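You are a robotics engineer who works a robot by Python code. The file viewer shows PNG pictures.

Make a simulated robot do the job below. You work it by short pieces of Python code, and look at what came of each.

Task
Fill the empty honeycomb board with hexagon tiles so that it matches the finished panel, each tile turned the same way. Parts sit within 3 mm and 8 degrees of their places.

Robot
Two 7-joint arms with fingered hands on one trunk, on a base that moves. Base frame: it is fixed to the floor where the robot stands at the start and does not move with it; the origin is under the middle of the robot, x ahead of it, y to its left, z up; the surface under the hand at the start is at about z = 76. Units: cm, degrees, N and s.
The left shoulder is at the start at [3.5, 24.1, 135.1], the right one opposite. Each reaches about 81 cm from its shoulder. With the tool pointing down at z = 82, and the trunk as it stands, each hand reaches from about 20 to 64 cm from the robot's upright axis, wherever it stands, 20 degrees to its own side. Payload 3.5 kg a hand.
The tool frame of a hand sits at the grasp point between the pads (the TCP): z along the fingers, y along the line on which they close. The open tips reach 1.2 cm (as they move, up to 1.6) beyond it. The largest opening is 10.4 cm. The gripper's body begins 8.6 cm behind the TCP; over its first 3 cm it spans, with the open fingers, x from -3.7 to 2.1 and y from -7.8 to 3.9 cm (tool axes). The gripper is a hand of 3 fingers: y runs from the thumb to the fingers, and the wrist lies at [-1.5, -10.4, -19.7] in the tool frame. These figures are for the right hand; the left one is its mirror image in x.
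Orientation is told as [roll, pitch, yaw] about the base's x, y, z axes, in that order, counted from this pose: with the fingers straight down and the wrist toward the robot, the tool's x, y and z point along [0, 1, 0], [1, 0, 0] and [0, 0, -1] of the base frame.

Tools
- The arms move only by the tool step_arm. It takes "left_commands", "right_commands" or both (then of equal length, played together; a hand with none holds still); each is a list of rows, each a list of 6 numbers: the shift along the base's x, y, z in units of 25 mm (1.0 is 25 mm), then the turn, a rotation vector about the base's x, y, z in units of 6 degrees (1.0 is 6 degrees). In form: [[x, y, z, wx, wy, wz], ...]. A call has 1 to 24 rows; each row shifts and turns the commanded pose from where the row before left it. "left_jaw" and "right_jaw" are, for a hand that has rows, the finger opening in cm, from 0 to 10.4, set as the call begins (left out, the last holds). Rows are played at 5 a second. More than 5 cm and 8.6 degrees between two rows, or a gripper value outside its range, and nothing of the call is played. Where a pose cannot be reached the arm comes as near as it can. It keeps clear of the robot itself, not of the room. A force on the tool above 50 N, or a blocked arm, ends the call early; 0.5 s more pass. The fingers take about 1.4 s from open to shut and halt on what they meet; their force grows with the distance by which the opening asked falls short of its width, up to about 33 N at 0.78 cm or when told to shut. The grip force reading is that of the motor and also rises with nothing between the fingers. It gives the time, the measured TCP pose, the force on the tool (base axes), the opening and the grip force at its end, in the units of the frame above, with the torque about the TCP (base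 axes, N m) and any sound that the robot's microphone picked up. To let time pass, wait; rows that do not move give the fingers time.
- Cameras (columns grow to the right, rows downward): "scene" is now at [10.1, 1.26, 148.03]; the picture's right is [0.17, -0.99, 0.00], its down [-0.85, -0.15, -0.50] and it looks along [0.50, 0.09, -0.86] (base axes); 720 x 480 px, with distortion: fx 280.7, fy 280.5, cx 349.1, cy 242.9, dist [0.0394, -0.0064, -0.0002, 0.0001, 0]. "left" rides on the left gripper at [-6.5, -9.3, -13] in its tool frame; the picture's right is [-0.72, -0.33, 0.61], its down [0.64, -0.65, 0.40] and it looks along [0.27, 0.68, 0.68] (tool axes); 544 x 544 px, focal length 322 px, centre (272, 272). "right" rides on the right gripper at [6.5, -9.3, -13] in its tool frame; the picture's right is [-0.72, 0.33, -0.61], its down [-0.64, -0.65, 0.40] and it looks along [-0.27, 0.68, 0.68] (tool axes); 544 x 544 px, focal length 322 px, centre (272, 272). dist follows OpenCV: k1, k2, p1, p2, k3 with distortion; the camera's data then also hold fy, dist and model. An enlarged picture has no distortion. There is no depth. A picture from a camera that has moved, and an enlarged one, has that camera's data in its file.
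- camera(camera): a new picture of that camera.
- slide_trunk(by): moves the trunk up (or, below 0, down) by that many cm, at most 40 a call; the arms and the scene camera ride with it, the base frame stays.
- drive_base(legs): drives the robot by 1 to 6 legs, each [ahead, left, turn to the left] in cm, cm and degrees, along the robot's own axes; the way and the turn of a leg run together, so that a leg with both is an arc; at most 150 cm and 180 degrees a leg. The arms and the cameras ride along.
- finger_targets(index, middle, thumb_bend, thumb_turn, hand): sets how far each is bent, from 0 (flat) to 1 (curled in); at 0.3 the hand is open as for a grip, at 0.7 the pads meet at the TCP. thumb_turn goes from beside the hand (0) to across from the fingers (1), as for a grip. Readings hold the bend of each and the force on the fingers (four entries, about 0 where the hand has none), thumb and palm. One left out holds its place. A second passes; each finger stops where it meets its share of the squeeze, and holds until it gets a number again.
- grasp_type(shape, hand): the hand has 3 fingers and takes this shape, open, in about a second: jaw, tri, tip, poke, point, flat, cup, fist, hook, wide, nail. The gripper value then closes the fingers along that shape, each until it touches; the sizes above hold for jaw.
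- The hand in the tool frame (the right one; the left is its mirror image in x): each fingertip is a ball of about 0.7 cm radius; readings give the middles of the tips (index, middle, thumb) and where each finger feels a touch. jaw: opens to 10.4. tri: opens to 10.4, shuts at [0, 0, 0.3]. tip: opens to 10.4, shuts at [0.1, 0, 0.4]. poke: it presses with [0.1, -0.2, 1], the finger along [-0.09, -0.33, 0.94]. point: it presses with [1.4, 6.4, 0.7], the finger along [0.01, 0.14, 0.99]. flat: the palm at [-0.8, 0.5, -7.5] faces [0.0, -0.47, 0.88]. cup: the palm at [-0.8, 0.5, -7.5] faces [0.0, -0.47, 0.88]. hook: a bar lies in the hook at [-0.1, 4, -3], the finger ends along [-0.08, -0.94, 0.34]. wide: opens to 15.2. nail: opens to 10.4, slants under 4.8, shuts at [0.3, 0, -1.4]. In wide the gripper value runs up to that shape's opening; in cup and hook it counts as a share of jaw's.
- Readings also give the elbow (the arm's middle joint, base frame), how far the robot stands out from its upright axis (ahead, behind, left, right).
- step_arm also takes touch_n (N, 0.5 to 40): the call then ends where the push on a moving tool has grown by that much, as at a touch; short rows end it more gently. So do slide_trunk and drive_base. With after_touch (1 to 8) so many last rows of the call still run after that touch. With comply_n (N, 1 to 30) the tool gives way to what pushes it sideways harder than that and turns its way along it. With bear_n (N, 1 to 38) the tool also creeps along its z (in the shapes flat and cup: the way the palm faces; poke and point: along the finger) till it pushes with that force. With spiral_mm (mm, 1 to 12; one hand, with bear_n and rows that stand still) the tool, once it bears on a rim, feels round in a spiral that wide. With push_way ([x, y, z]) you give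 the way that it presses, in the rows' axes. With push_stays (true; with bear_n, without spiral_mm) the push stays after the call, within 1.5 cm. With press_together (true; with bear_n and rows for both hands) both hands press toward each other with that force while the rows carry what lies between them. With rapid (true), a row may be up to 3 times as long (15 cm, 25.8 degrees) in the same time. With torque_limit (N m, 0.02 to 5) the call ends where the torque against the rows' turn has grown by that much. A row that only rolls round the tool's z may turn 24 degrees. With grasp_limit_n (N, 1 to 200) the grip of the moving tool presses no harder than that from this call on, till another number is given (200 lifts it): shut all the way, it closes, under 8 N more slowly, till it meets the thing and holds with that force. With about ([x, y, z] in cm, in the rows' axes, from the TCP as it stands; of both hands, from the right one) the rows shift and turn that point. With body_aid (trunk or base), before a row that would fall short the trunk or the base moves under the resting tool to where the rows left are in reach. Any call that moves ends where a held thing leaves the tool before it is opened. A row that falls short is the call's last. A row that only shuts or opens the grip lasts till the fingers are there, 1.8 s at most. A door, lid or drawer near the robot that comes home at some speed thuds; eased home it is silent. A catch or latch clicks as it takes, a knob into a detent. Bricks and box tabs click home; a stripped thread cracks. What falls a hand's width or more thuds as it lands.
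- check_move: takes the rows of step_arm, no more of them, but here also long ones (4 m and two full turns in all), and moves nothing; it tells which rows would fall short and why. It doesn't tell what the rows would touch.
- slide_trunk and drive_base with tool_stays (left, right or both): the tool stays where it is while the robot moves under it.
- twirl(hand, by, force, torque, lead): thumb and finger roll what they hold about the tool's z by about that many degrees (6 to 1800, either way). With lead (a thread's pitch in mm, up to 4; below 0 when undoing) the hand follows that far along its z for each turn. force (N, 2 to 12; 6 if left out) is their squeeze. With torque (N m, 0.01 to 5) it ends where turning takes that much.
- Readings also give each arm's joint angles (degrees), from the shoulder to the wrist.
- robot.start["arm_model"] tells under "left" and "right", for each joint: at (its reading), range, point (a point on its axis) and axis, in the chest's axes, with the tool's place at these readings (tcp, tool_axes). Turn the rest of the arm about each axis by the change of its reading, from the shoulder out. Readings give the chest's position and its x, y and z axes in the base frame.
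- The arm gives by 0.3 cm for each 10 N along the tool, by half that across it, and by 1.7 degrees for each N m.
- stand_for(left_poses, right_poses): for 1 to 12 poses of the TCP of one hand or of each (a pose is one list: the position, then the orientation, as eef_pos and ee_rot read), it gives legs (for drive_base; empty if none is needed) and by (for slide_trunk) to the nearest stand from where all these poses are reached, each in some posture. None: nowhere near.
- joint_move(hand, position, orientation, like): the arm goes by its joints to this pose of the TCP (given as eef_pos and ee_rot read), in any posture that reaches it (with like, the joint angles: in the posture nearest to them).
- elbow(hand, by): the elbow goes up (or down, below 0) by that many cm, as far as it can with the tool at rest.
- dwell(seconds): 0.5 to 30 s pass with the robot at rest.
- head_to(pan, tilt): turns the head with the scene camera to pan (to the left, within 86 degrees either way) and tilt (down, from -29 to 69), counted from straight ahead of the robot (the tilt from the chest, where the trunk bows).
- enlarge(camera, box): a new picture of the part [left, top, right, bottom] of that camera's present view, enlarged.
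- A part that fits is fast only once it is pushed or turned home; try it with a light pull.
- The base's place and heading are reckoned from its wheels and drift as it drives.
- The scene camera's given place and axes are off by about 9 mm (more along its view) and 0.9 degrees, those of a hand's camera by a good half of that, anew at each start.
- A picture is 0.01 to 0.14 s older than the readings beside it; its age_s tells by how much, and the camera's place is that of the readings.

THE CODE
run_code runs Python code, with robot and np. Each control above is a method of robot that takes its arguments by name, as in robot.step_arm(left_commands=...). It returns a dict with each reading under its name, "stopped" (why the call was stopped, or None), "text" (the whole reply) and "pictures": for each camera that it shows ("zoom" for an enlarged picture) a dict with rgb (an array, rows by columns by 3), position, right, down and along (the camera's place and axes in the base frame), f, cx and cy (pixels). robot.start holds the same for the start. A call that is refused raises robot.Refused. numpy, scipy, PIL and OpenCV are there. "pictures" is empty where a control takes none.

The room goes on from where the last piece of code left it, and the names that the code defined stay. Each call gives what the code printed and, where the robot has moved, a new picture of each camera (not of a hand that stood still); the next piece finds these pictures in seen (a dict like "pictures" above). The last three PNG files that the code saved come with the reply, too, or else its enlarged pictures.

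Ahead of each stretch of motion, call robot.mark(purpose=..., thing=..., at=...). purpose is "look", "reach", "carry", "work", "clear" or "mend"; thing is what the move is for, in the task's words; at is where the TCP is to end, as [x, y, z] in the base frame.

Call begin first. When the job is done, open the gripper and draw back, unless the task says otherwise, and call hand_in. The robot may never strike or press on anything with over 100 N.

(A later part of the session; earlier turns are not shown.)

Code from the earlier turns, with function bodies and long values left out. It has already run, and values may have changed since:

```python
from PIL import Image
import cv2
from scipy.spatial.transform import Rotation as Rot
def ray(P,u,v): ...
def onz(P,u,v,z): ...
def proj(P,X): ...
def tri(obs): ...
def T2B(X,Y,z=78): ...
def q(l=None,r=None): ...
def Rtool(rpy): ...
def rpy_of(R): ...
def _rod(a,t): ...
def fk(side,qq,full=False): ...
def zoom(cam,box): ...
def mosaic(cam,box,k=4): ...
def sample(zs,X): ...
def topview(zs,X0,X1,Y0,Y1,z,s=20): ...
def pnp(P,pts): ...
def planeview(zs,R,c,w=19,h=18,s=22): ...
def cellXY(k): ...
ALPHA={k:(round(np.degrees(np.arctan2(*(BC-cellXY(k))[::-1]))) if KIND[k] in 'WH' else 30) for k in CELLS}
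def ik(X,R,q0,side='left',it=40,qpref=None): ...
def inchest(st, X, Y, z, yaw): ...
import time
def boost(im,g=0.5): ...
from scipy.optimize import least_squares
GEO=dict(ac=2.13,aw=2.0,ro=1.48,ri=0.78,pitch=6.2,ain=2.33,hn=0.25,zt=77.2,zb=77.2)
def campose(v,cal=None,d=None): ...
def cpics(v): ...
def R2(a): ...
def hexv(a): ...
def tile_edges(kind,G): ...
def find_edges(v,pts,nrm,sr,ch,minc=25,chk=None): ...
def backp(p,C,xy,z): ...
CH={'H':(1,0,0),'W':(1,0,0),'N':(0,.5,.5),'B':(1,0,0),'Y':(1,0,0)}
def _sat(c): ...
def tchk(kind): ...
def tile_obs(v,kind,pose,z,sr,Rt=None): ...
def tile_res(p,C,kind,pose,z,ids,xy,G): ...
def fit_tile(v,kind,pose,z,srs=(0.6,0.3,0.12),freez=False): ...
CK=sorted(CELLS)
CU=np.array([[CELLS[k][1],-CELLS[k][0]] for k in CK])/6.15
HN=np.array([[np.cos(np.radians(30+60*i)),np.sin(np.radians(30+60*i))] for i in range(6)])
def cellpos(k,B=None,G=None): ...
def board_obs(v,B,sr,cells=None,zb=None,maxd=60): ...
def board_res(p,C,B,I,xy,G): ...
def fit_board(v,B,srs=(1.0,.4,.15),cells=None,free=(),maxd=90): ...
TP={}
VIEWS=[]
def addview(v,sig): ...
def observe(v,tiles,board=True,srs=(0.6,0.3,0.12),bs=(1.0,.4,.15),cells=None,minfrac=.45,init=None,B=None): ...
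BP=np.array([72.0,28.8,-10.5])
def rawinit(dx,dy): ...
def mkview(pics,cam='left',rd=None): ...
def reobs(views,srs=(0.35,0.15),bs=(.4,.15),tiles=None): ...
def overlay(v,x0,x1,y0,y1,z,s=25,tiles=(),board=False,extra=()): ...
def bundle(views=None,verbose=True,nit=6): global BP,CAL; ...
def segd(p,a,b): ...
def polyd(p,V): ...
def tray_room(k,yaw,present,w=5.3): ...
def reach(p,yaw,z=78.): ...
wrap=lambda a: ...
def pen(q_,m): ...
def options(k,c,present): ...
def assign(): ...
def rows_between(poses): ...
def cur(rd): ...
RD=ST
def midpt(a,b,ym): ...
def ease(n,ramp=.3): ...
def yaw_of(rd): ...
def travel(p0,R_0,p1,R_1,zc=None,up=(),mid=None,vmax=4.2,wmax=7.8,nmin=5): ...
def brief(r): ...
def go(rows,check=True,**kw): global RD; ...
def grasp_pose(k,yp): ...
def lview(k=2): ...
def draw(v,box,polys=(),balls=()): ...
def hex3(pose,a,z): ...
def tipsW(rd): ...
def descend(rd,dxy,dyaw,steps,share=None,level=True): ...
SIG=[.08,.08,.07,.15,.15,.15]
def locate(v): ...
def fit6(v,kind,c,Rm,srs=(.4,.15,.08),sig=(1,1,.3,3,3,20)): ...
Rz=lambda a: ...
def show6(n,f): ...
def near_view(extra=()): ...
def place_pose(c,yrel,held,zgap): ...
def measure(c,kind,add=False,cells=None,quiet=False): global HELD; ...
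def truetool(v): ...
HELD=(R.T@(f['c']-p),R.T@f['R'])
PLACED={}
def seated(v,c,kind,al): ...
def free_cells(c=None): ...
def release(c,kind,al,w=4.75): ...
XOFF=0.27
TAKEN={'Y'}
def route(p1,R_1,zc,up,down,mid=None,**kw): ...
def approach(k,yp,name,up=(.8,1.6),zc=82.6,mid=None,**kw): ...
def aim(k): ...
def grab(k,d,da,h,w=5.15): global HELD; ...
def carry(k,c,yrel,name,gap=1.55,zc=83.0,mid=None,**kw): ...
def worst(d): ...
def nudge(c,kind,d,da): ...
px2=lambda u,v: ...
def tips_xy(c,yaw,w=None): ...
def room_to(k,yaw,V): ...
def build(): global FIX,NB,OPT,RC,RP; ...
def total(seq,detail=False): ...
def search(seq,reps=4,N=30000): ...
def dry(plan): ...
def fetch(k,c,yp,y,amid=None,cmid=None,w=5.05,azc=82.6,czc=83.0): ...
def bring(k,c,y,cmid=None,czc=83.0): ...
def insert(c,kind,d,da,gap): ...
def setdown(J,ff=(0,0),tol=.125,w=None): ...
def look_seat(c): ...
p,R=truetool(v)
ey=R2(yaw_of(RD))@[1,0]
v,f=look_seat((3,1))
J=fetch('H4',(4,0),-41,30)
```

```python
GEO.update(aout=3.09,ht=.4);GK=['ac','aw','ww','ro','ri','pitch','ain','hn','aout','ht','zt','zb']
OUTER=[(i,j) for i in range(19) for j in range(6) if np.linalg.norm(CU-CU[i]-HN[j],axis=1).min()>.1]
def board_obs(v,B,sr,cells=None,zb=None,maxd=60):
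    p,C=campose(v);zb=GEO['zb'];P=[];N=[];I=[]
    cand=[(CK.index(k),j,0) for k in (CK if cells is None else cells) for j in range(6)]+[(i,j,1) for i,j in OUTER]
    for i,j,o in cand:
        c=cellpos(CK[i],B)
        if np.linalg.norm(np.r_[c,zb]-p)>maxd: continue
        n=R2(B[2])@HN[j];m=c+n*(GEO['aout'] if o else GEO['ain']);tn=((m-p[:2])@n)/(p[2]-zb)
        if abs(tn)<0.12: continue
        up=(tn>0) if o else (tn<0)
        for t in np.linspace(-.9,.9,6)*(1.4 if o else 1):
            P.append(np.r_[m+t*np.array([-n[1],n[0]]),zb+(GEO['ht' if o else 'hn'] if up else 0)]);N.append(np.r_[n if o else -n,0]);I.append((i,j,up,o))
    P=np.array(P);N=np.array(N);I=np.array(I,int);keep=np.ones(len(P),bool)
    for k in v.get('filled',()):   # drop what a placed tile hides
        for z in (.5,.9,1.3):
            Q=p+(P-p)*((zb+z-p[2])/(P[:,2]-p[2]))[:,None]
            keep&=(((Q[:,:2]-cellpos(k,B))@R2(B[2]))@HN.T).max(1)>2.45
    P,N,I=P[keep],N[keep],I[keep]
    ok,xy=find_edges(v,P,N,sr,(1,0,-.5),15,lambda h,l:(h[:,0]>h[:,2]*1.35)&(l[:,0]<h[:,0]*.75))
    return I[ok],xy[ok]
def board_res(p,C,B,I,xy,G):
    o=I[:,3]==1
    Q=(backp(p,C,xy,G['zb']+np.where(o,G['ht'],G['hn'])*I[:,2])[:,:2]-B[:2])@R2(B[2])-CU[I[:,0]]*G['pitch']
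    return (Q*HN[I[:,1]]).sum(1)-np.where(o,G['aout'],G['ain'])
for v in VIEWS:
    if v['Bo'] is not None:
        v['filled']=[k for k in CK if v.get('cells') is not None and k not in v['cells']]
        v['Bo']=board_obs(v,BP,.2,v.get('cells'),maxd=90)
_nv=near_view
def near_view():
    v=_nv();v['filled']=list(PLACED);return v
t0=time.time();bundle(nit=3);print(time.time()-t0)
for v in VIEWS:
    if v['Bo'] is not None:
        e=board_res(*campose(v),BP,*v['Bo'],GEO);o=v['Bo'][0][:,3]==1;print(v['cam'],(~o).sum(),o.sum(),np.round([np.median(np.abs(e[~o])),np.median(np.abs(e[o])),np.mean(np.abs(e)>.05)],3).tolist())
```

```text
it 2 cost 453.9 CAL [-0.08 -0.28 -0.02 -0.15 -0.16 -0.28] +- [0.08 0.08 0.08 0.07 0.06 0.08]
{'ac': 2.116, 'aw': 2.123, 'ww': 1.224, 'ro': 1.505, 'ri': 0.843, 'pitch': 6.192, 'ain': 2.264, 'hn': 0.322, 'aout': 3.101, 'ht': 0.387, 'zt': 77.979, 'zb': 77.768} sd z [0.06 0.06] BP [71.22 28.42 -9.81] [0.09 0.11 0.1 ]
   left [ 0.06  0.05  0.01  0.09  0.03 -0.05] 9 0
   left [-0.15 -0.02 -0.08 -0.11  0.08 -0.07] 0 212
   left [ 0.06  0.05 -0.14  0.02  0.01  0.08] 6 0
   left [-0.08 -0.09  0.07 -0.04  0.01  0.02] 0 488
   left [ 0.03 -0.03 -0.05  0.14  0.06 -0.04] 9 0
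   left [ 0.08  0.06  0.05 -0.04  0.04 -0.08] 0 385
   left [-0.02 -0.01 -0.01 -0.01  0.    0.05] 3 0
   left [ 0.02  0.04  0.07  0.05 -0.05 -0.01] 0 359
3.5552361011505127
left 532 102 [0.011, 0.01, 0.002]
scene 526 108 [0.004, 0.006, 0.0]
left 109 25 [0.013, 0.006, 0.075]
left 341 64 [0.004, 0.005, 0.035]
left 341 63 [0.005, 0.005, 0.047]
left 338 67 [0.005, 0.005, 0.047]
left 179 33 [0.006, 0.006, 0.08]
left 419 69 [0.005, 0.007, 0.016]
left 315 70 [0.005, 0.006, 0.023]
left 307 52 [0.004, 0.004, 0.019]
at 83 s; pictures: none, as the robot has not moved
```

```python
J=fetch('W3',(3,2),-12,-30)
Image.fromarray(zoom('scene',[235,205,325,290])['rgb']).save('side.png')
```

```text
t 87.8 stopped None pos [62.55, -17.9, 80.52] rot [-0.1, -0.2, -11.9] F [-0.3, -0.8, 0.1] w 4.65 gf 0.1 ff [0.1, 0.1, 0.0, 0.0, 0.1, 0.0]
   tips [[-0.62, 3.05, 0.45], [1.11, 3.09, 0.39], [0.12, -3.11, 0.39]] q [26.8, 13.9, -20.6, 88.3, -10.8, -82.0, 56.1] chest [9.05, 2.98, 123.33]
    ["left joints allow a turn about the tool's z of: [130.0, -80.0]"]
W3 c [ 62.56 -17.77  77.92] yaw 47.80 tilt [0.19 0.04] sd [0.029, 0.012, 0.046, 0.257, 0.393, 0.11] frac 0.92 rms 0.001 [14 39 39]
   view d [-0.02 -0.02  0.04  0.02  0.    0.04] tiles ['H1', 'W4'] map err [0.06 0.02] | to go [ 0.   -0.09] turn -0.38 down 2.31
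t 89.5 stopped None pos [62.57, -18.02, 78.34] rot [-0.2, -0.1, -12.4] F [0.2, -0.2, 0.1] w 4.99 gf 0.1 ff [0.0, 0.0, 0.1, 0.1, 0.0, 0.1]
   tips [[-0.64, 3.14, 0.4], [1.16, 3.25, 0.38], [0.04, -3.23, 0.32]] q [26.6, 14.4, -22.1, 84.4, -10.5, -77.9, 58.0] chest [9.06, 2.99, 123.34]
    ["left joints allow a turn about the tool's z of: [130.0, -70.0]"]
t 90.6 stopped None pos [62.56, -18.01, 78.32] rot [-0.2, -0.1, -12.4] F [0.5, 0.3, -0.9] w 4.02 gf 8.8 ff [5.1, 2.4, 0.0, 0.1, 7.5, 0.0]
   tips [[-0.61, 2.57, 0.5], [1.02, 2.71, 0.34], [0.07, -2.79, 0.27]] q [26.6, 14.4, -22.1, 84.4, -10.6, -77.9, 58.0] chest [9.06, 2.99, 123.34]
    ['left_mean force: [0.26, -0.22, -0.09]', 'left_touch: [[-0.6, 2.2, 0.35], [1.15, 2.06, 0.36], [-0.01, -2.2, 0.38]]', 'right_mean force: [0.2, -0.04, -0.03]', "left joints allow a turn about the tool's z of: [130.0, -70.0]"]
grasped c [ 62.49 -17.72  77.9 ] yaw 47.99 tilt [0.09 0.39] sd [0.203, 0.074, 0.3, 0.834, 2.919, 0.353] frac 0.78 rms 0.000 [ 0 39 39]
   in tool [ 0.22 -0.05  0.19]
t 94.9 stopped None pos [65.17, 25.99, 80.83] rot [0.3, -0.1, -39.8] F [0.0, 0.3, 0.8] w 3.86 gf 9.4 ff [5.7, 2.7, 0.0, 0.0, 8.5, 0.1]
   tips [[-0.69, 2.63, 0.41], [1.08, 2.59, 0.4], [0.07, -2.79, 0.27]] q [-50.2, 40.2, 42.7, 102.6, 71.0, -38.6, -19.7] chest [9.06, 3.03, 123.48]
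    ['left_touch: [[-0.58, 2.19, 0.38], [1.07, 2.09, 0.35], [0.08, -2.32, 0.24]]', "left joints allow a turn about the tool's z of: [170.0, -260.0]"]
held c [65.22 26.18 80.55] yaw 19.98 tilt [ 0.18 -1.39] sd [0.2, 0.02, 0.252, 1.366, 1.534, 0.254] frac 0.80 rms 0.001 [ 2 39 39]
   view d [-0.08 -0.03 -0.06  0.04 -0.   -0.04] n 350 mad 0.005 in tool [ 0.2  -0.11  0.25] | to go [0.19, 0.073] turn 0.22 gap 1.59 alpha 29.8 want 30
at 95 s; pictures: scene, left, grasp.png, hover.png, side.png
```

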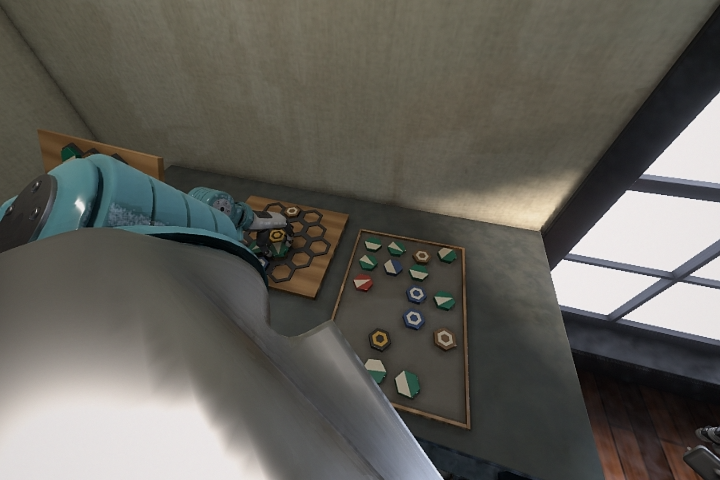

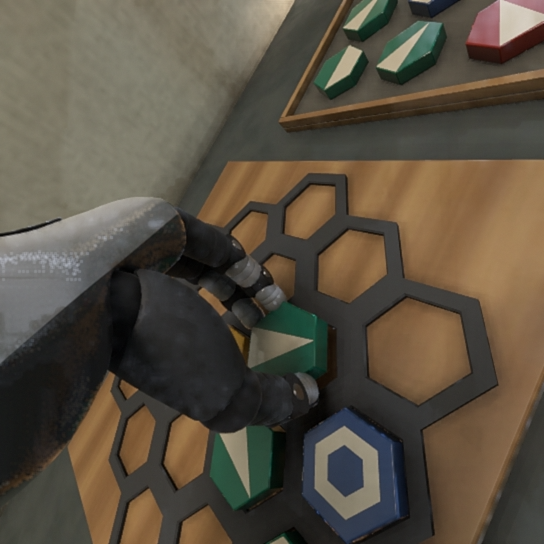

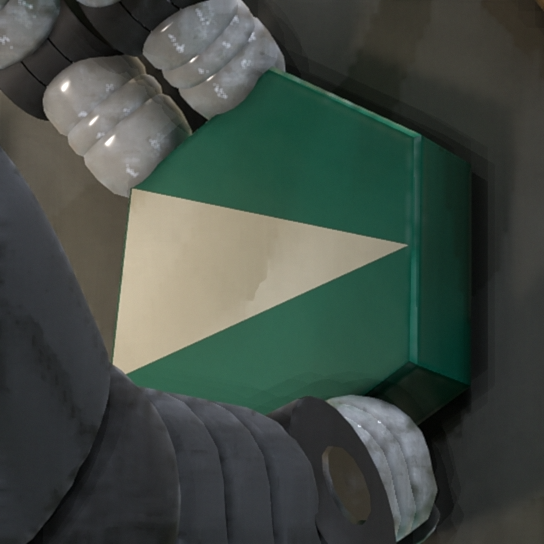

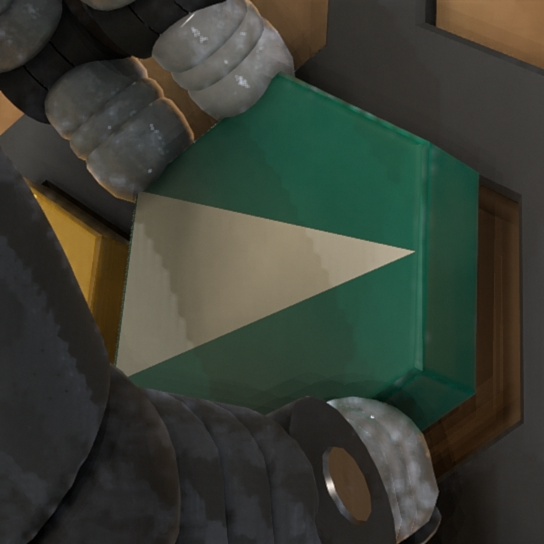

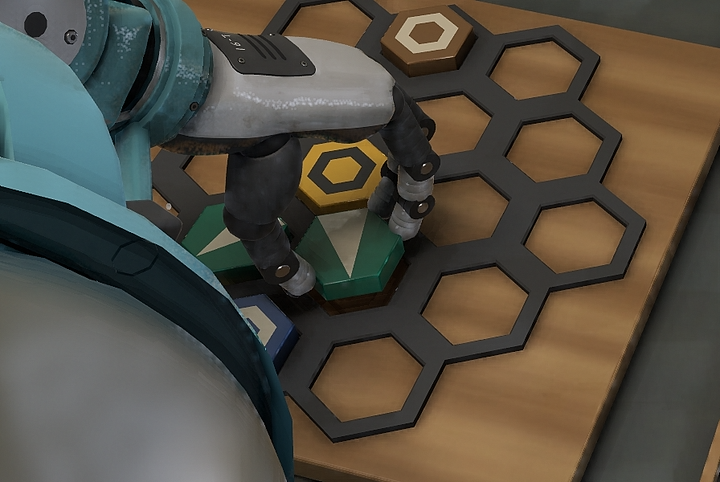

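```python
_tchk=tchk;LOOSE=[False]
def tchk(kind):
    if LOOSE[0] and kind in 'HW': return lambda h,l:(h[:,0]>h[:,2]*1.02)&(_sat(h)<.4)&(l[:,0]<h[:,0]*.85)
    return _tchk(kind)
_fit6=fit6
def fit6(v,kind,c,Rm,srs=(.4,.15,.08),sig=(1,1,.3,3,3,20)):
    f=_fit6(v,kind,c,Rm,srs,sig)
    if f is None or kind not in 'HW': return f
    LOOSE[0]=True
    try: g=_fit6(v,kind,f['c'],f['R'],(.2,.1,.06),(1,1,max(sig[2],.03),min(sig[3],1.5),min(sig[4],1.5),20))
    finally: LOOSE[0]=False
    return g or f
v,f,d,da,gap=measure((3,2),'W',False,free_cells());J.update(v=v,f=f,d=d,da=da,gap=gap)
im=draw(v,[222,285,342,405],[(np.c_[tile_edges('W',GEO)[:,0],np.zeros(3)]@f['R'].T+f['c'],(255,0,0))]+[(np.c_[hexv(2.17),np.full(6,-dz)]@f['R'].T+f['c'],(255,0,255)) for dz in (0.03,1.2)]);im.resize((900,900)).save('a.png')
```

```text
held c [65.31 26.17 80.44] yaw 20.05 tilt [-0.33 -0.97] sd [0.037, 0.005, 0.049, 0.34, 0.402, 0.144] frac 1.00 rms 0.002 [22 39 39]
   view d [-0.08 -0.03 -0.06  0.04 -0.   -0.04] n 349 mad 0.005 in tool [ 0.25 -0.04  0.36] | to go [0.094, 0.091] turn 0.14 gap 1.48 alpha 29.9 want 30
at 95 s; pictures: a.png
```

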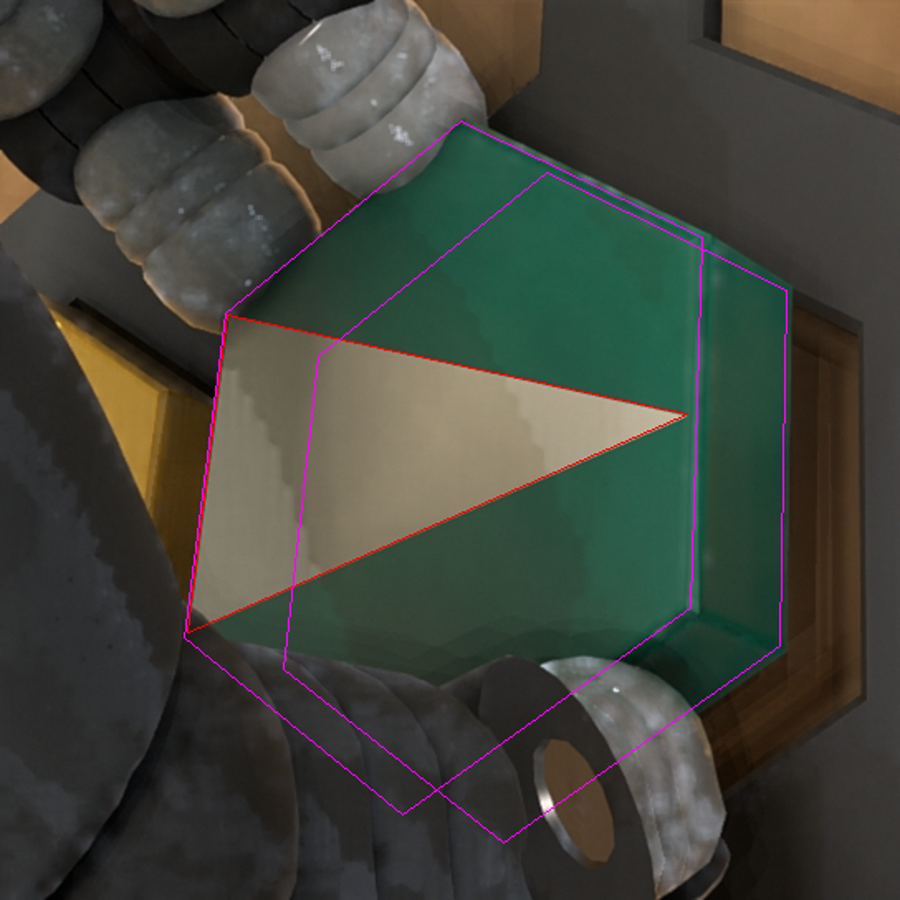

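```python
ZOFF=0.16
setdown(J,ff=(.1,0),tol=.09)
```

```text
t 97.4 stopped stopped in row 10 (left hand): the force on the tool changed by as much as was asked; the commanded pose now lies on the row's line, as far along as the tool got pos [65.34, 26.04, 79.41] rot [0.3, -0.1, -39.8] F [-0.2, 0.5, -0.9] w 3.88 gf 9.0 ff [6.3, 2.9, 0.0, 0.1, 9.0, 0.0]
   tips [[-0.57, 2.6, 0.39], [1.08, 2.59, 0.4], [0.07, -2.79, 0.27]] q [-48.4, 40.3, 40.3, 99.8, 71.5, -37.1, -21.7] chest [9.07, 3.02, 123.48]
    ['left_touch: [[-0.65, 2.11, 0.45], [1.08, 2.1, 0.35], [-0.05, -2.25, 0.31]]', "left joints allow a turn about the tool's z of: [160.0, -260.0]", "stopped in row 10 (left hand): the force on the tool changed by as much as was asked; the commanded pose now lies on the row's line, as far along as the tool got"]
held c [65.47 26.31 79.04] yaw 21.01 tilt [-0.01  0.09] sd [0.036, 0.005, 0.047, 0.324, 0.374, 0.147] frac 1.00 rms 0.001 [22 39 39]
   view d [-0.06  0.    0.08 -0.06  0.08 -0.02] n 347 mad 0.004 in tool [ 0.24 -0.06  0.33] | to go [-0.056, -0.027] turn -0.81 gap 0.08 alpha 30.8 want 30
extra [-0.04  0.03] worst 0.062
t 98.5 stopped None pos [65.32, 26.04, 79.41] rot [0.3, -0.1, -39.8] F [-0.3, 0.4, -0.5] w 4.52 gf 0.1 ff [0.1, 0.0, 0.0, 0.0, 0.2, 0.0]
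   tips [[-0.52, 2.92, 0.41], [1.03, 2.89, 0.39], [-0.01, -3.28, 0.3]] q [-48.5, 40.3, 40.3, 99.9, 71.5, -37.1, -21.7] chest [9.06, 3.03, 123.48]
    ['left_mean force: [0.39, -0.1, 0.53]', 'right_mean force: [0.0, 0.29, -0.14]', "left joints allow a turn about the tool's z of: [160.0, -260.0]"]
seated (3, 2) W off [0.05 0.02] dz 0.01 tilt [-0.12 -0.19] turn err 0.5 frac 1.00 sd z 0.05
at 99 s; pictures: scene, left, in.png, rel.png
```

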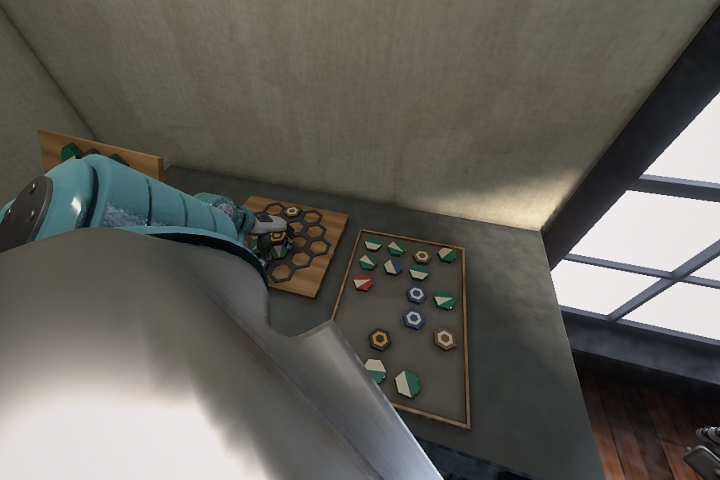

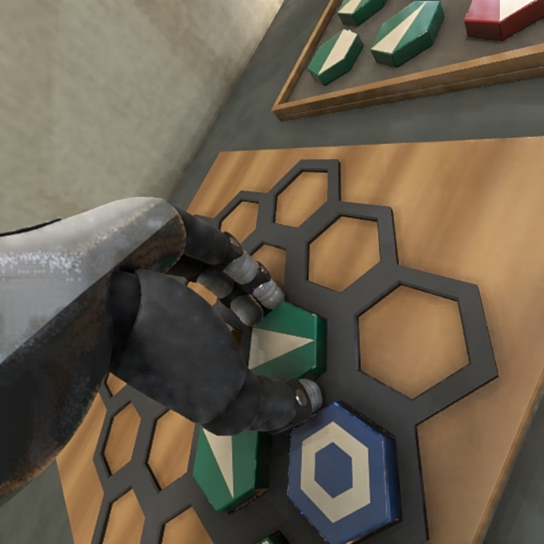

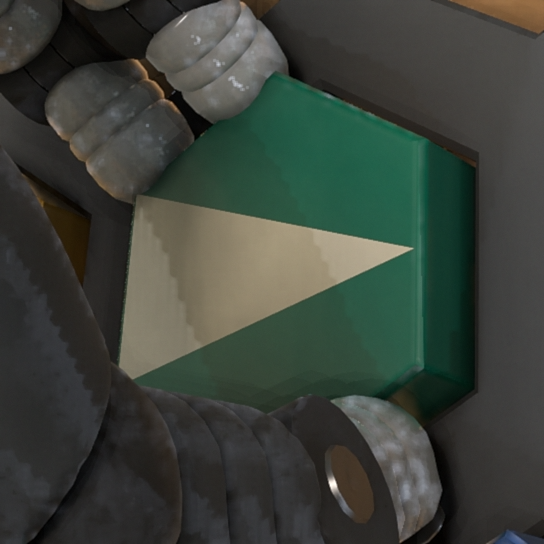

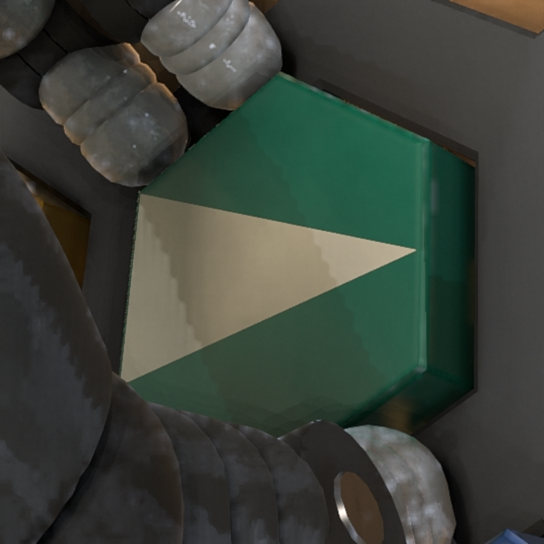

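```python
def job(k,c,yp,y,ff=(.08,0),**kw):
    global J
    J=fetch(k,c,yp,y,**kw);f=J['f']
    if f['sd'][2]>.08 or f['frac']<.6 or np.abs(f['tilt']).max()>3 or HELD[0][2]>.48: print('CHECK HOVER');return False
    return setdown(J,ff=ff,tol=.09)
job('W1',(2,3),-65,-30)
```

```text
t 101.7 stopped None pos [70.94, -5.59, 80.44] rot [-0.3, 0.4, -65.7] F [0.0, 1.0, -0.6] w 4.6 gf 0.1 ff [0.0, 0.0, 0.0, 0.0, 0.0, 0.1]
   tips [[-0.58, 2.96, 0.39], [1.15, 3.04, 0.34], [-0.07, -3.13, 0.3]] q [18.8, 45.3, -12.1, 82.2, 56.7, -53.1, -16.9] chest [9.04, 2.89, 123.68]
    ["left joints allow a turn about the tool's z of: [70.0, -160.0]"]
W1 c [71.31 -5.77 77.52] yaw 54.67 tilt [ 0.45 -0.19] sd [0.018, 0.012, 0.028, 0.32, 0.243, 0.224] frac 0.81 rms 0.011 [ 7 35 39]
   view d [-0.39 -0.64  0.31  1.56 -0.44  0.96] tiles ['H1', 'W1', 'N1', 'H2', 'H3'] map err [ 0.26 -0.21] | to go [ 0.32 -0.21] turn -0.78 down 2.88
t 103.8 stopped stopped in row 6 (left hand): the force on the tool changed by as much as was asked; the commanded pose now lies on the row's line, as far along as the tool got pos [71.1, -5.74, 77.94] rot [0.2, 0.1, -66.1] F [-0.4, -0.1, 1.4] w 4.95 gf 0.1 ff [0.2, 0.7, 0.0, 0.0, 0.0, 0.0]
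   tips [[-0.59, 3.15, 0.37], [1.11, 3.11, 0.45], [0.03, -3.31, 0.3]] q [19.6, 43.1, -13.4, 76.8, 57.1, -49.7, -21.3] chest [9.03, 2.89, 123.67]
    ['left_touch: [-, [0.76, 3.13, 1.16], -]', "left joints allow a turn about the tool's z of: [60.0, -150.0]", "stopped in row 6 (left hand): the force on the tool changed by as much as was asked; the commanded pose now lies on the row's line, as far along as the tool got"]
Traceback (most recent call last):
  File "code55", line 7, in <module>
    job('W1',(2,3),-65,-30)
    ~~~^^^^^^^^^^^^^^^^^^^^
  File "code55", line 4, in job
    J=fetch(k,c,yp,y,**kw);f=J['f']
  File "code43", line 10, in fetch
    grab(k,d,da,h,w)
    ~~~~^^^^^^^^^^^^
  File "code36", line 5, in grab
    if r['stopped']: raise RuntimeError('touched on the way down')
                     ^^^^^^^^^^^^^^^^^^^^^^^^^^^^^^^^^^^^^^^^^^^^^
RuntimeError: touched on the way down
at 104 s; pictures: scene, left, 791_zoom.png, 792_zoom.png, 793_zoom.png
```

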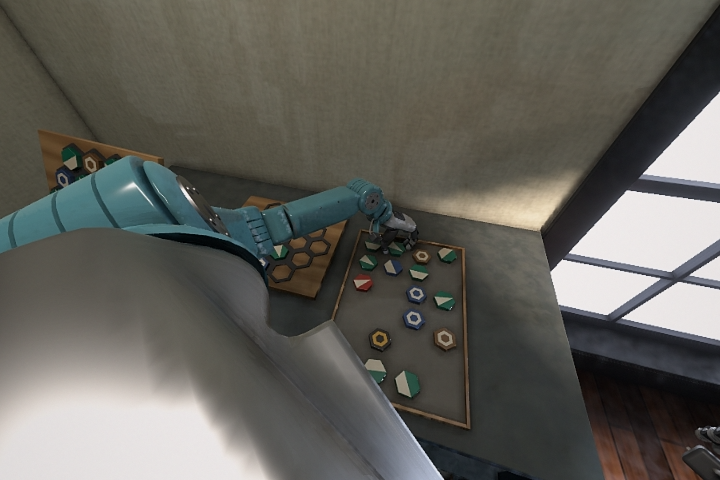

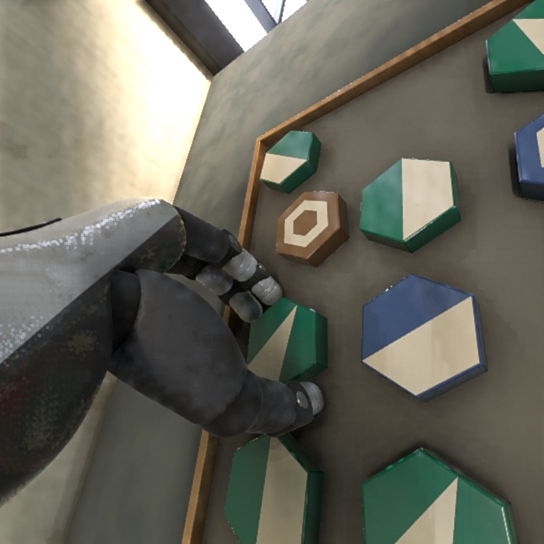

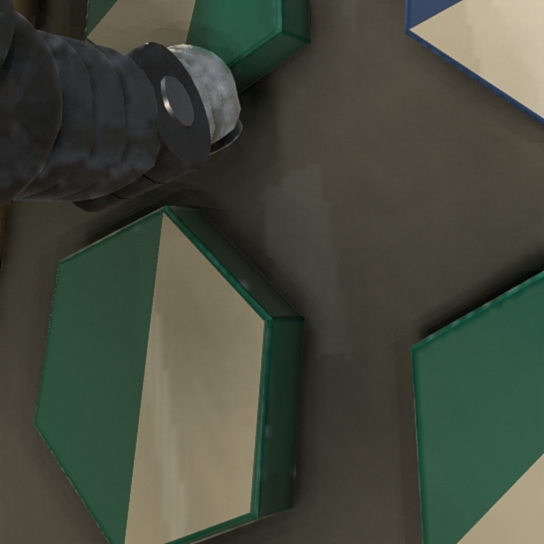

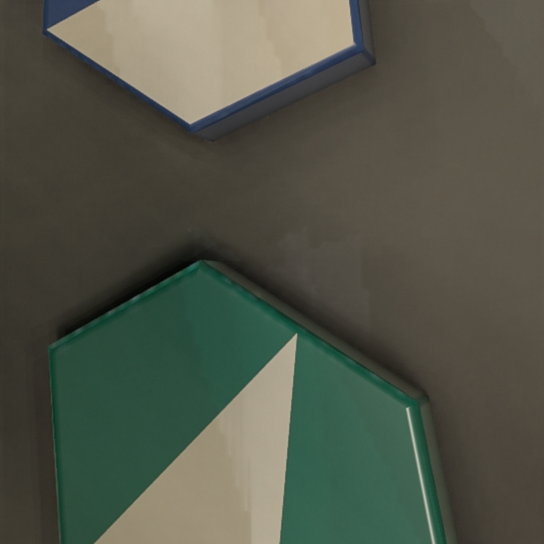

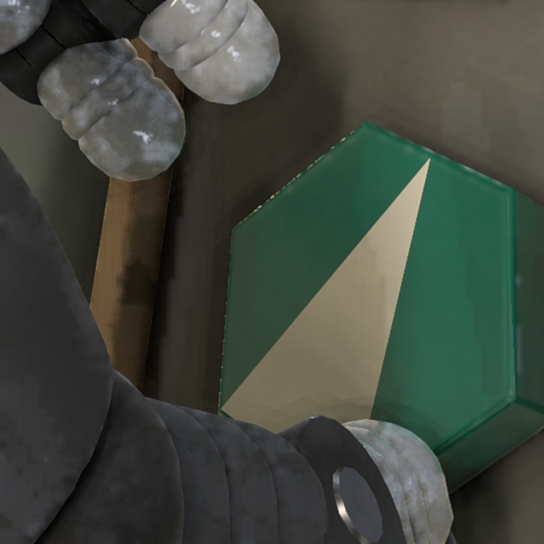

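```python
VBAD=VIEWS.pop()
def soft_locate(v):
    ks=list(v['T']);x0=np.r_[v['d'],np.zeros(3*len(ks))]
    def f(x):
        p,C=campose(v,None,x[:6]);o=[]
        for i,k in enumerate(ks): e=tile_res(p,C,k[0],TP[k]+x[6+3*i:9+3*i],GEO['zt'],*v['T'][k],GEO);o.append(.02*np.arcsinh(e/.02)*.4)
        return np.r_[np.concatenate(o),x[:6]/np.array(SIG)*.02,x[6:]/np.tile([.25,.25,1.5],len(ks))*.02]
    s=least_squares(f,x0);v['d']=s.x[:6];return {k:s.x[6+3*i:9+3*i] for i,k in enumerate(ks)}
def aim(k,v=None):
    v=v or near_view();ks=[j for j in TP if j not in TAKEN];v['d']=np.zeros(6);v['T']={}
    observe(v,ks,False,srs=(.6,.3,.12));dv=soft_locate(v) if v['T'] else {}
    f=fit6(v,k[0],np.r_[TP[k][:2],GEO['zt']],Rz(TP[k][2]),srs=(.6,.3,.12,.08),sig=(1,1,.003,.03,.03,20));show6(k,f)
    p,R=truetool(v);y0=rpy_of(R)[2];da=(f['yaw']-y0+30)%60-30
    d=f['c'][:2]-R2(y0+da)@[0,XOFF]-p[:2];h=(2*p[2]+cur(v['rd'])[0][2])/3-GEO['zt']-ZOFF
    print('   view d',v['d'],'moved',{j:np.round(a,2).tolist() for j,a in dv.items() if np.abs(a[:2]).max()>.12},'| to go',d,'turn %.2f down %.2f'%(da,h))
    for j,a in dv.items():
        if np.abs(a[:2]).max()>.2 and len(set(v['T'][j][0]))>=3: TP[j]=TP[j]+a
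    return v,f,d,da,h
TP['W1'][:2]-=[.26,-.21]
aim('W1',VBAD)
v,f,d,da,h=aim('W1')
draw(v,[222,285,342,405],[(np.c_[tile_edges('W',GEO)[:,0],np.zeros(3)]@f['R'].T+f['c'],(255,0,0))]+[(np.c_[hexv(2.17),np.full(6,-dz)]@f['R'].T+f['c'],(255,0,255)) for dz in (0.03,1.2)]).resize((900,900)).save('a.png')
Image.fromarray(zoom('scene',[365,205,440,270])['rgb']).save('side.png')
```

```text
W1 c [71.48 -5.78 77.38] yaw 54.79 tilt [ 0. -0.] sd [0.03, 0.022, 0.051, 0.03, 0.03, 0.089] frac 0.82 rms 0.011 [ 8 35 39]
   view d [-0.02  0.01  0.09 -0.08 -0.03 -0.01] moved {'H2': [-0.02, -0.2, 0.29]} | to go [ 0.31 -0.32] turn 0.33 down 2.30
W1 c [71.17 -5.56 77.92] yaw 54.73 tilt [ 0.01 -0.  ] sd [0.017, 0.01, 0.022, 0.03, 0.03, 0.084] frac 0.90 rms 0.010 [12 39 39]
   view d [-0.02  0.01  0.06 -0.05  0.   -0.  ] moved {'H2': [-0.04, -0.23, 0.27]} | to go [-0.29 -0.  ] turn 0.71 down -0.22
at 104 s; pictures: a.png, side.png
```

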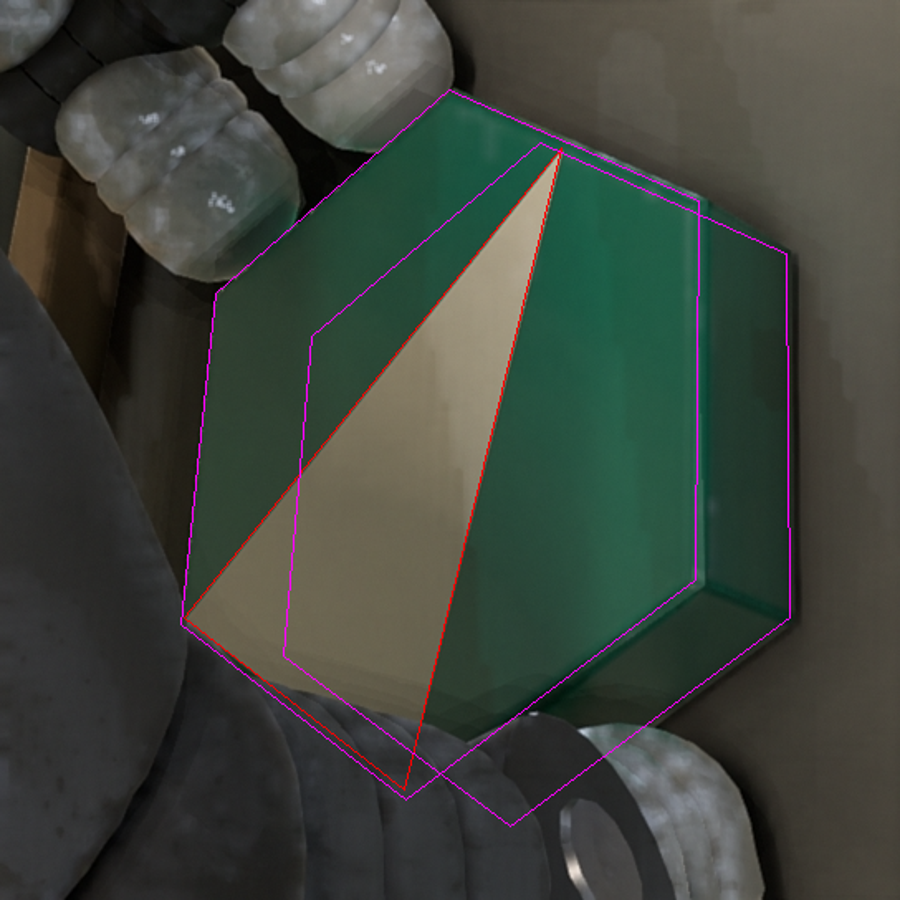

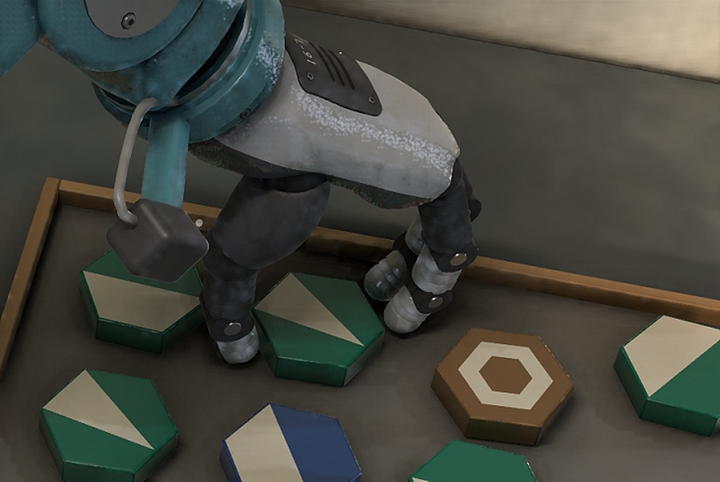

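```python
TH=np.array([(0,130),(66,280),(112,360),(172,387),(263,404),(298,389),(372,384),(428,412),(462,490),(462,580),(0,700)],float)/4.533+[222,285]
TH=np.r_[[(0,200)],[(150,255)],TH,[(0,544)]].astype(np.float32)
def off_thumb(xy): return np.array([cv2.pointPolygonTest(TH,(float(272+321.7*a),float(272+321.7*b)),False)<0 for a,b in xy],bool)
SIL=dict(top=2.165,bot=2.175,th=1.2)
def fit6(v,kind,c,Rm,srs=(.4,.15,.08),sig=(1,1,.3,3,3,20),sil=True,bottom=True,dbg=False):
    p,C=campose(v);x=np.zeros(6);c=np.array(c,float);sig=np.array(sig,float)
    pose=lambda x:(c+x[:3],Rot.from_rotvec(np.radians(x[3:])).as_matrix()@Rm)
    E=[(a,b,0.,0) for a,b in tile_edges(kind,GEO)]
    if sil and kind in 'HW':
        pl=Rm.T@(p-c)
        for j in range(6):
            n=R2(60*j)@[1,0];t=np.array([-n[1],n[0]]);tn=(pl[:2]@n-2.17)/pl[2]
            creamy=(j==0) or (kind=='H' and j in (1,5))
            if tn<-.15 and not creamy: E.append((n*SIL['top']-1.2*t,n*SIL['top']+1.2*t,-.02,1))
            if tn>.15 and bottom: E.append((n*SIL['bot']-1.2*t,n*SIL['bot']+1.2*t,-SIL['th'],2))
    ids=[];P=[];N=[];ty=[]
    for j,(a,b,z,y) in enumerate(E):
        L=np.linalg.norm(b-a);t=np.linspace(.12,.88,max(6,int(L*9)))
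        P.append(np.c_[a+t[:,None]*(b-a),np.full(len(t),z)]);N.append(np.tile([-(b-a)[1]/L,(b-a)[0]/L,0],(len(t),1)));ids+=[j]*len(t);ty+=[y]*len(t)
    P=np.concatenate(P);N=np.concatenate(N);ids=np.array(ids);ty=np.array(ty);m0=ty==0
    stages=[(s,False) for s in srs]+([(.15,True),(.07,True)] if kind in 'HW' else [])
    for sr,loose in stages:
        cc,RR=pose(x);ok=np.zeros(len(P),bool);xy=np.zeros((len(P),2));LOOSE[0]=loose
        ok[m0],xy[m0]=find_edges(v,P[m0]@RR.T+cc,N[m0]@RR.T,sr,CH[kind],20,tchk(kind));LOOSE[0]=False
        if (~m0).any(): ok[~m0],xy[~m0]=find_edges(v,P[~m0]@RR.T+cc,N[~m0]@RR.T,min(sr,.3),(-1,1,0),7,lambda h,l:(h[:,1]>h[:,0]*1.2)&(l[:,1]<l[:,0]*1.25+3))
        if v['cam']=='left': ok&=off_thumb(xy)
        if ok.sum()<15: return None
        def res(x):
            cc,RR=pose(x);return ((backp(RR.T@(p-cc),RR.T@C,xy[ok],P[ok,2])-P[ok])*N[ok]).sum(1)
        for it in range(6):
            e=res(x);J_=np.stack([(res(x+1e-4*np.eye(6)[j])-e)/1e-4 for j in range(6)],1)
            sc=max(.012,1.5*np.median(np.abs(e)),.1 if it<2 and sr>.2 else 0);w=np.where(ty[ok]==0,1/.012,1/.05)**2/(1+(e/(sc*np.where(ty[ok]==0,1,2.5)))**2)
            H=(J_.T*w)@J_+np.diag(1/sig**2);x=x-np.linalg.solve(H,(J_.T*w)@e+x/sig**2)
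    cc,RR=pose(x);e=res(x)
    if dbg: print('   edge residuals',[(E[j][3],int((ids[ok]==j).sum()),round(float(np.median(e[ids[ok]==j])),3)) for j in sorted(set(ids[ok]))])
    return dict(c=cc,R=RR,x=x,sd=np.sqrt(np.diag(np.linalg.inv(H))),frac=ok[m0].mean(),rms=float(np.sqrt(np.mean(np.minimum(e[ty[ok]==0]**2,.0025)))),yaw=np.degrees(np.arctan2(RR[1,0],RR[0,0])),tilt=np.degrees(RR[:2,2]),cnt=np.bincount(ids[ok],minlength=len(E)))
hv=[u for u in VIEWS if u['Bo'] is not None and u.get('cells')]
for u,kind,cell,al in [(hv[-3],'W',(3,1),-30),(hv[-2],'H',(4,0),-30),(hv[-1],'W',(3,2),30)]:
    p,R=truetool(u)
    for s in (False,True):
        f=fit6(u,kind,p+R@[.25,-.05,.2],Rz(al+BP[2]),sil=s,dbg=s);show6(kind,f)
aim('W1',VBAD)
v,f,d,da,h=aim('W1',v)
show6('free',fit6(v,'W',f['c'],f['R'],dbg=True))
```

```text
W c [66.38 32.2  80.37] yaw -40.74 tilt [ 1.44 -0.04] sd [0.023, 0.023, 0.039, 0.425, 0.284, 0.265] frac 1.00 rms 0.001 [22 39 39]
   edge residuals [(0, 22, 0.0), (0, 39, -0.0), (0, 39, 0.001), (1, 21, 0.009), (1, 21, 0.006), (2, 3, -0.015), (2, 21, -0.025)]
W c [66.35 32.18 80.41] yaw -40.79 tilt [1.61 0.27] sd [0.019, 0.02, 0.034, 0.345, 0.237, 0.225] frac 1.00 rms 0.001 [22 39 39 21 21  0  3 21]
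H c [61.77 36.21 80.48] yaw -40.92 tilt [ 0.59 -0.58] sd [0.01, 0.013, 0.021, 0.292, 0.367, 0.091] frac 0.95 rms 0.012 [21 21 16 43]
   edge residuals [(0, 21, 0.001), (0, 21, 0.001), (0, 15, 0.003), (0, 43, 0.0), (1, 21, -0.001), (2, 3, -0.019), (2, 21, -0.024)]
H c [61.76 36.2  80.49] yaw -40.94 tilt [ 0.4  -0.34] sd [0.01, 0.013, 0.019, 0.189, 0.258, 0.088] frac 0.94 rms 0.011 [21 21 15 43 21  0  3 21]
W c [65.31 26.17 80.44] yaw 20.05 tilt [-0.37 -0.93] sd [0.036, 0.005, 0.048, 0.335, 0.393, 0.149] frac 1.00 rms 0.002 [22 39 39]
   edge residuals [(0, 22, 0.001), (0, 39, 0.001), (0, 39, 0.001), (2, 3, -0.026), (2, 21, -0.022), (1, 17, 0.0)]
W c [65.28 26.17 80.47] yaw 20.05 tilt [-0.18 -1.13] sd [0.033, 0.005, 0.045, 0.284, 0.375, 0.141] frac 1.00 rms 0.002 [22 39 39  0  3 21 17]
W1 c [71.14 -5.53 77.98] yaw 54.81 tilt [ 0. -0.] sd [0.004, 0.004, 0.003, 0.03, 0.03, 0.096] frac 0.67 rms 0.001 [ 0 28 39 14 21 21 21]
   view d [-0.02 -0.01  0.09 -0.1  -0.03 -0.02] moved {} | to go [-0.03 -0.05] turn 0.36 down 2.30
W1 c [71.13 -5.55 77.98] yaw 54.74 tilt [ 0. -0.] sd [0.004, 0.004, 0.003, 0.03, 0.03, 0.088] frac 0.74 rms 0.001 [ 0 35 39  5 21 14 21]
   view d [-0.02  0.    0.06 -0.07  0.   -0.01] moved {} | to go [-0.32  0.03] turn 0.73 down -0.22
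   edge residuals [(0, 36, -0.0), (0, 39, -0.0), (2, 5, -0.008), (2, 21, 0.006), (1, 15, -0.002), (1, 21, -0.001)]
free c [71.15 -5.57 77.95] yaw 54.88 tilt [ 0.03 -0.26] sd [0.03, 0.022, 0.042, 0.592, 0.307, 0.486] frac 0.75 rms 0.001 [ 0 36 39  5 21 15 21]
at 104 s; pictures: none, as the robot has not moved
```

```python
SIL['bot']=2.195
def shut(k):
    global HELD
    go([[0,0,0,0,0,0]],check=False,left_jaw=3.4,grasp_limit_n=9)
    TAKEN.add(k)
    v=mkview([zoom('left',[222,285,342,405])],rd=RD);p,R=truetool(v)
    a=yaw_of(RD)+60*round(wrap(TP[k][2]-yaw_of(RD))/60)
    f=fit6(v,k[0],p+R@[XOFF,0,ZOFF],Rz(a),srs=(.5,.2,.08),sig=(1,1,.15,1,1,20));show6('grasped',f)
    HELD=(R.T@(f['c']-p),R.T@f['R']);print('   in tool',HELD[0]);Image.fromarray(v['pics'][0]['rgb']).save('grasp.png')
    if not(3.5<RD['left_grip_width']<4.4 and RD['left_grip_force']>5 and np.abs(f['tilt']).max()<4): raise RuntimeError('odd grasp')
def grab(k,d,da,h,w=5.15):
    r=go(descend(RD,d,da,np.array([.17,.2,.2,.2,.15,.08])*h,share=[.6,.4]),left_jaw=w,touch_n=4)
    if r['stopped']: raise RuntimeError('touched on the way down')
    shut(k)
def measure(c,kind,add=False,cells=None,quiet=False):
    global HELD
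    v=near_view();v['cells']=cells;observe(v,[],True,bs=(.6,.3,.15),cells=cells);locate(v);observe(v,[],True,bs=(.25,.12),cells=cells);locate(v)
    p,R=truetool(v);c0=p+R@HELD[0];f=fit6(v,kind,c0,R@HELD[1],srs=(.3,.15,.08),sig=(1,1,.12,1.2,1.2,20),bottom=c0[2]-1.2-GEO['zb']>.8)
    pc,C=campose(v);rb=board_res(pc,C,BP,*v['Bo'],GEO)
    HELD=(R.T@(f['c']-p),R.T@f['R'])
    bot=f['c']-1.2*f['R'][:,2];d=cellpos(c)-bot[:2];da=(BP[2]+30-f['yaw']+30)%60-30;gap=bot[2]-GEO['zb']
    show6('held',f);print('   view d',v['d'],'n',len(rb),'mad %.3f'%np.median(np.abs(rb)),'in tool',HELD[0],'| to go',np.round(d,3).tolist(),'turn %.2f gap %.2f'%(da,gap),'alpha %.1f want %d'%(wrap(f['yaw']-BP[2]),ALPHA[c]))
    if np.abs(v['d'][:3]).max()>.45 or np.abs(v['d'][3:]).max()>.5: raise RuntimeError('board fit is odd')
    if add: addview(v,SIG)
    return v,f,d,da,gap
def seated(v,c,kind,al):
    f=fit6(v,kind,np.r_[cellpos(c),GEO['zb']+1.25],Rz(al+BP[2]),srs=(.4,.15,.08),sig=(1,1,.2,3,3,20),bottom=False)
    if f is None: print('no fit',c);return None
    print('seated',c,kind,'off',np.round(f['c'][:2]-cellpos(c),2),'dz %.2f'%(f['c'][2]-GEO['zb']-1.2),'tilt',f['tilt'],'turn err %.1f'%wrap(f['yaw']-BP[2]-al),'frac %.2f'%f['frac'],'sd z %.2f tilt %.1f'%(f['sd'][2],f['sd'][3:5].max()));return f
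TP['W1']=np.r_[f['c'][:2],f['yaw']]
robot.mark(purpose='mend',thing='green wedge tile',at=[float(a) for a in cur(RD)[0]+np.r_[d,.22]])
go(descend(RD,d*.9,da,[-.15,-.08],share=[.4,.6],level=False))
robot.mark(purpose='reach',thing='green wedge tile',at=[float(a) for a in cur(RD)[0]])
shut('W1');J=bring('W1',(2,3),-30)
```

```text
t 104.5 stopped None pos [70.89, -5.66, 78.07] rot [0.3, 0.0, -65.4] F [-0.2, -0.4, 0.0] w 5.03 gf 0.0 ff [0.0, 0.0, 0.0, 0.0, 0.0, 0.1]
   tips [[-0.59, 3.15, 0.37], [1.11, 3.11, 0.45], [0.03, -3.31, 0.3]] q [18.7, 43.3, -13.1, 78.5, 56.1, -49.8, -19.4] chest [9.04, 2.89, 123.67]
    ["left joints allow a turn about the tool's z of: [60.0, -150.0]"]
t 105.8 stopped None pos [70.88, -5.67, 78.06] rot [0.3, 0.0, -65.5] F [-0.3, -0.5, 0.4] w 3.83 gf 8.3 ff [5.7, 3.2, 0.0, 0.1, 8.9, 0.1]
   tips [[-0.66, 2.61, 0.39], [1.11, 2.59, 0.37], [0.01, -2.77, 0.32]] q [18.7, 43.3, -13.1, 78.4, 56.1, -49.8, -19.5] chest [9.04, 2.89, 123.68]
    ['left_mean force: [0.33, -0.24, -0.11]', 'left_touch: [[-0.54, 2.08, 0.4], [1.03, 2.2, 0.42], [-0.04, -2.28, 0.34]]', 'right_mean force: [-0.09, -0.27, -0.19]', "left joints allow a turn about the tool's z of: [60.0, -150.0]"]
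grasped c [71.17 -5.51 77.88] yaw 55.66 tilt [-0.24 -0.64] sd [0.033, 0.024, 0.046, 0.527, 0.302, 0.443] frac 0.74 rms 0.001 [ 0 35 39  2 21 18 20]
   in tool [0.31 0.02 0.19]
t 108.8 stopped None pos [69.84, 21.97, 80.73] rot [0.0, 0.1, -41.0] F [0.0, 0.1, 0.3] w 3.82 gf 9.0 ff [5.7, 3.5, 0.1, 0.0, 9.3, 0.0]
   tips [[-0.66, 2.61, 0.39], [1.11, 2.59, 0.37], [0.17, -2.8, 0.23]] q [-38.5, 47.4, 35.6, 95.5, 68.7, -41.5, -16.2] chest [9.05, 2.88, 123.64]
    ['left_touch: [[-0.67, 2.11, 0.35], [1.2, 2.2, 0.33], [0.07, -2.36, 0.3]]', "left joints allow a turn about the tool's z of: [150.0, -240.0]"]
held c [70.08 22.17 80.63] yaw 79.20 tilt [ 0.53 -0.52] sd [0.038, 0.011, 0.045, 0.573, 0.232, 0.45] frac 0.73 rms 0.001 [ 0 34 39  2 21 21 19]
   view d [-0.06 -0.03 -0.07  0.04 -0.03 -0.08] n 263 mad 0.003 in tool [ 0.31 -0.03  0.15] | to go [0.098, 0.136] turn 0.99 gap 1.66 alpha 89.0 want 90
at 109 s; pictures: scene, left, grasp.png, hover.png
```

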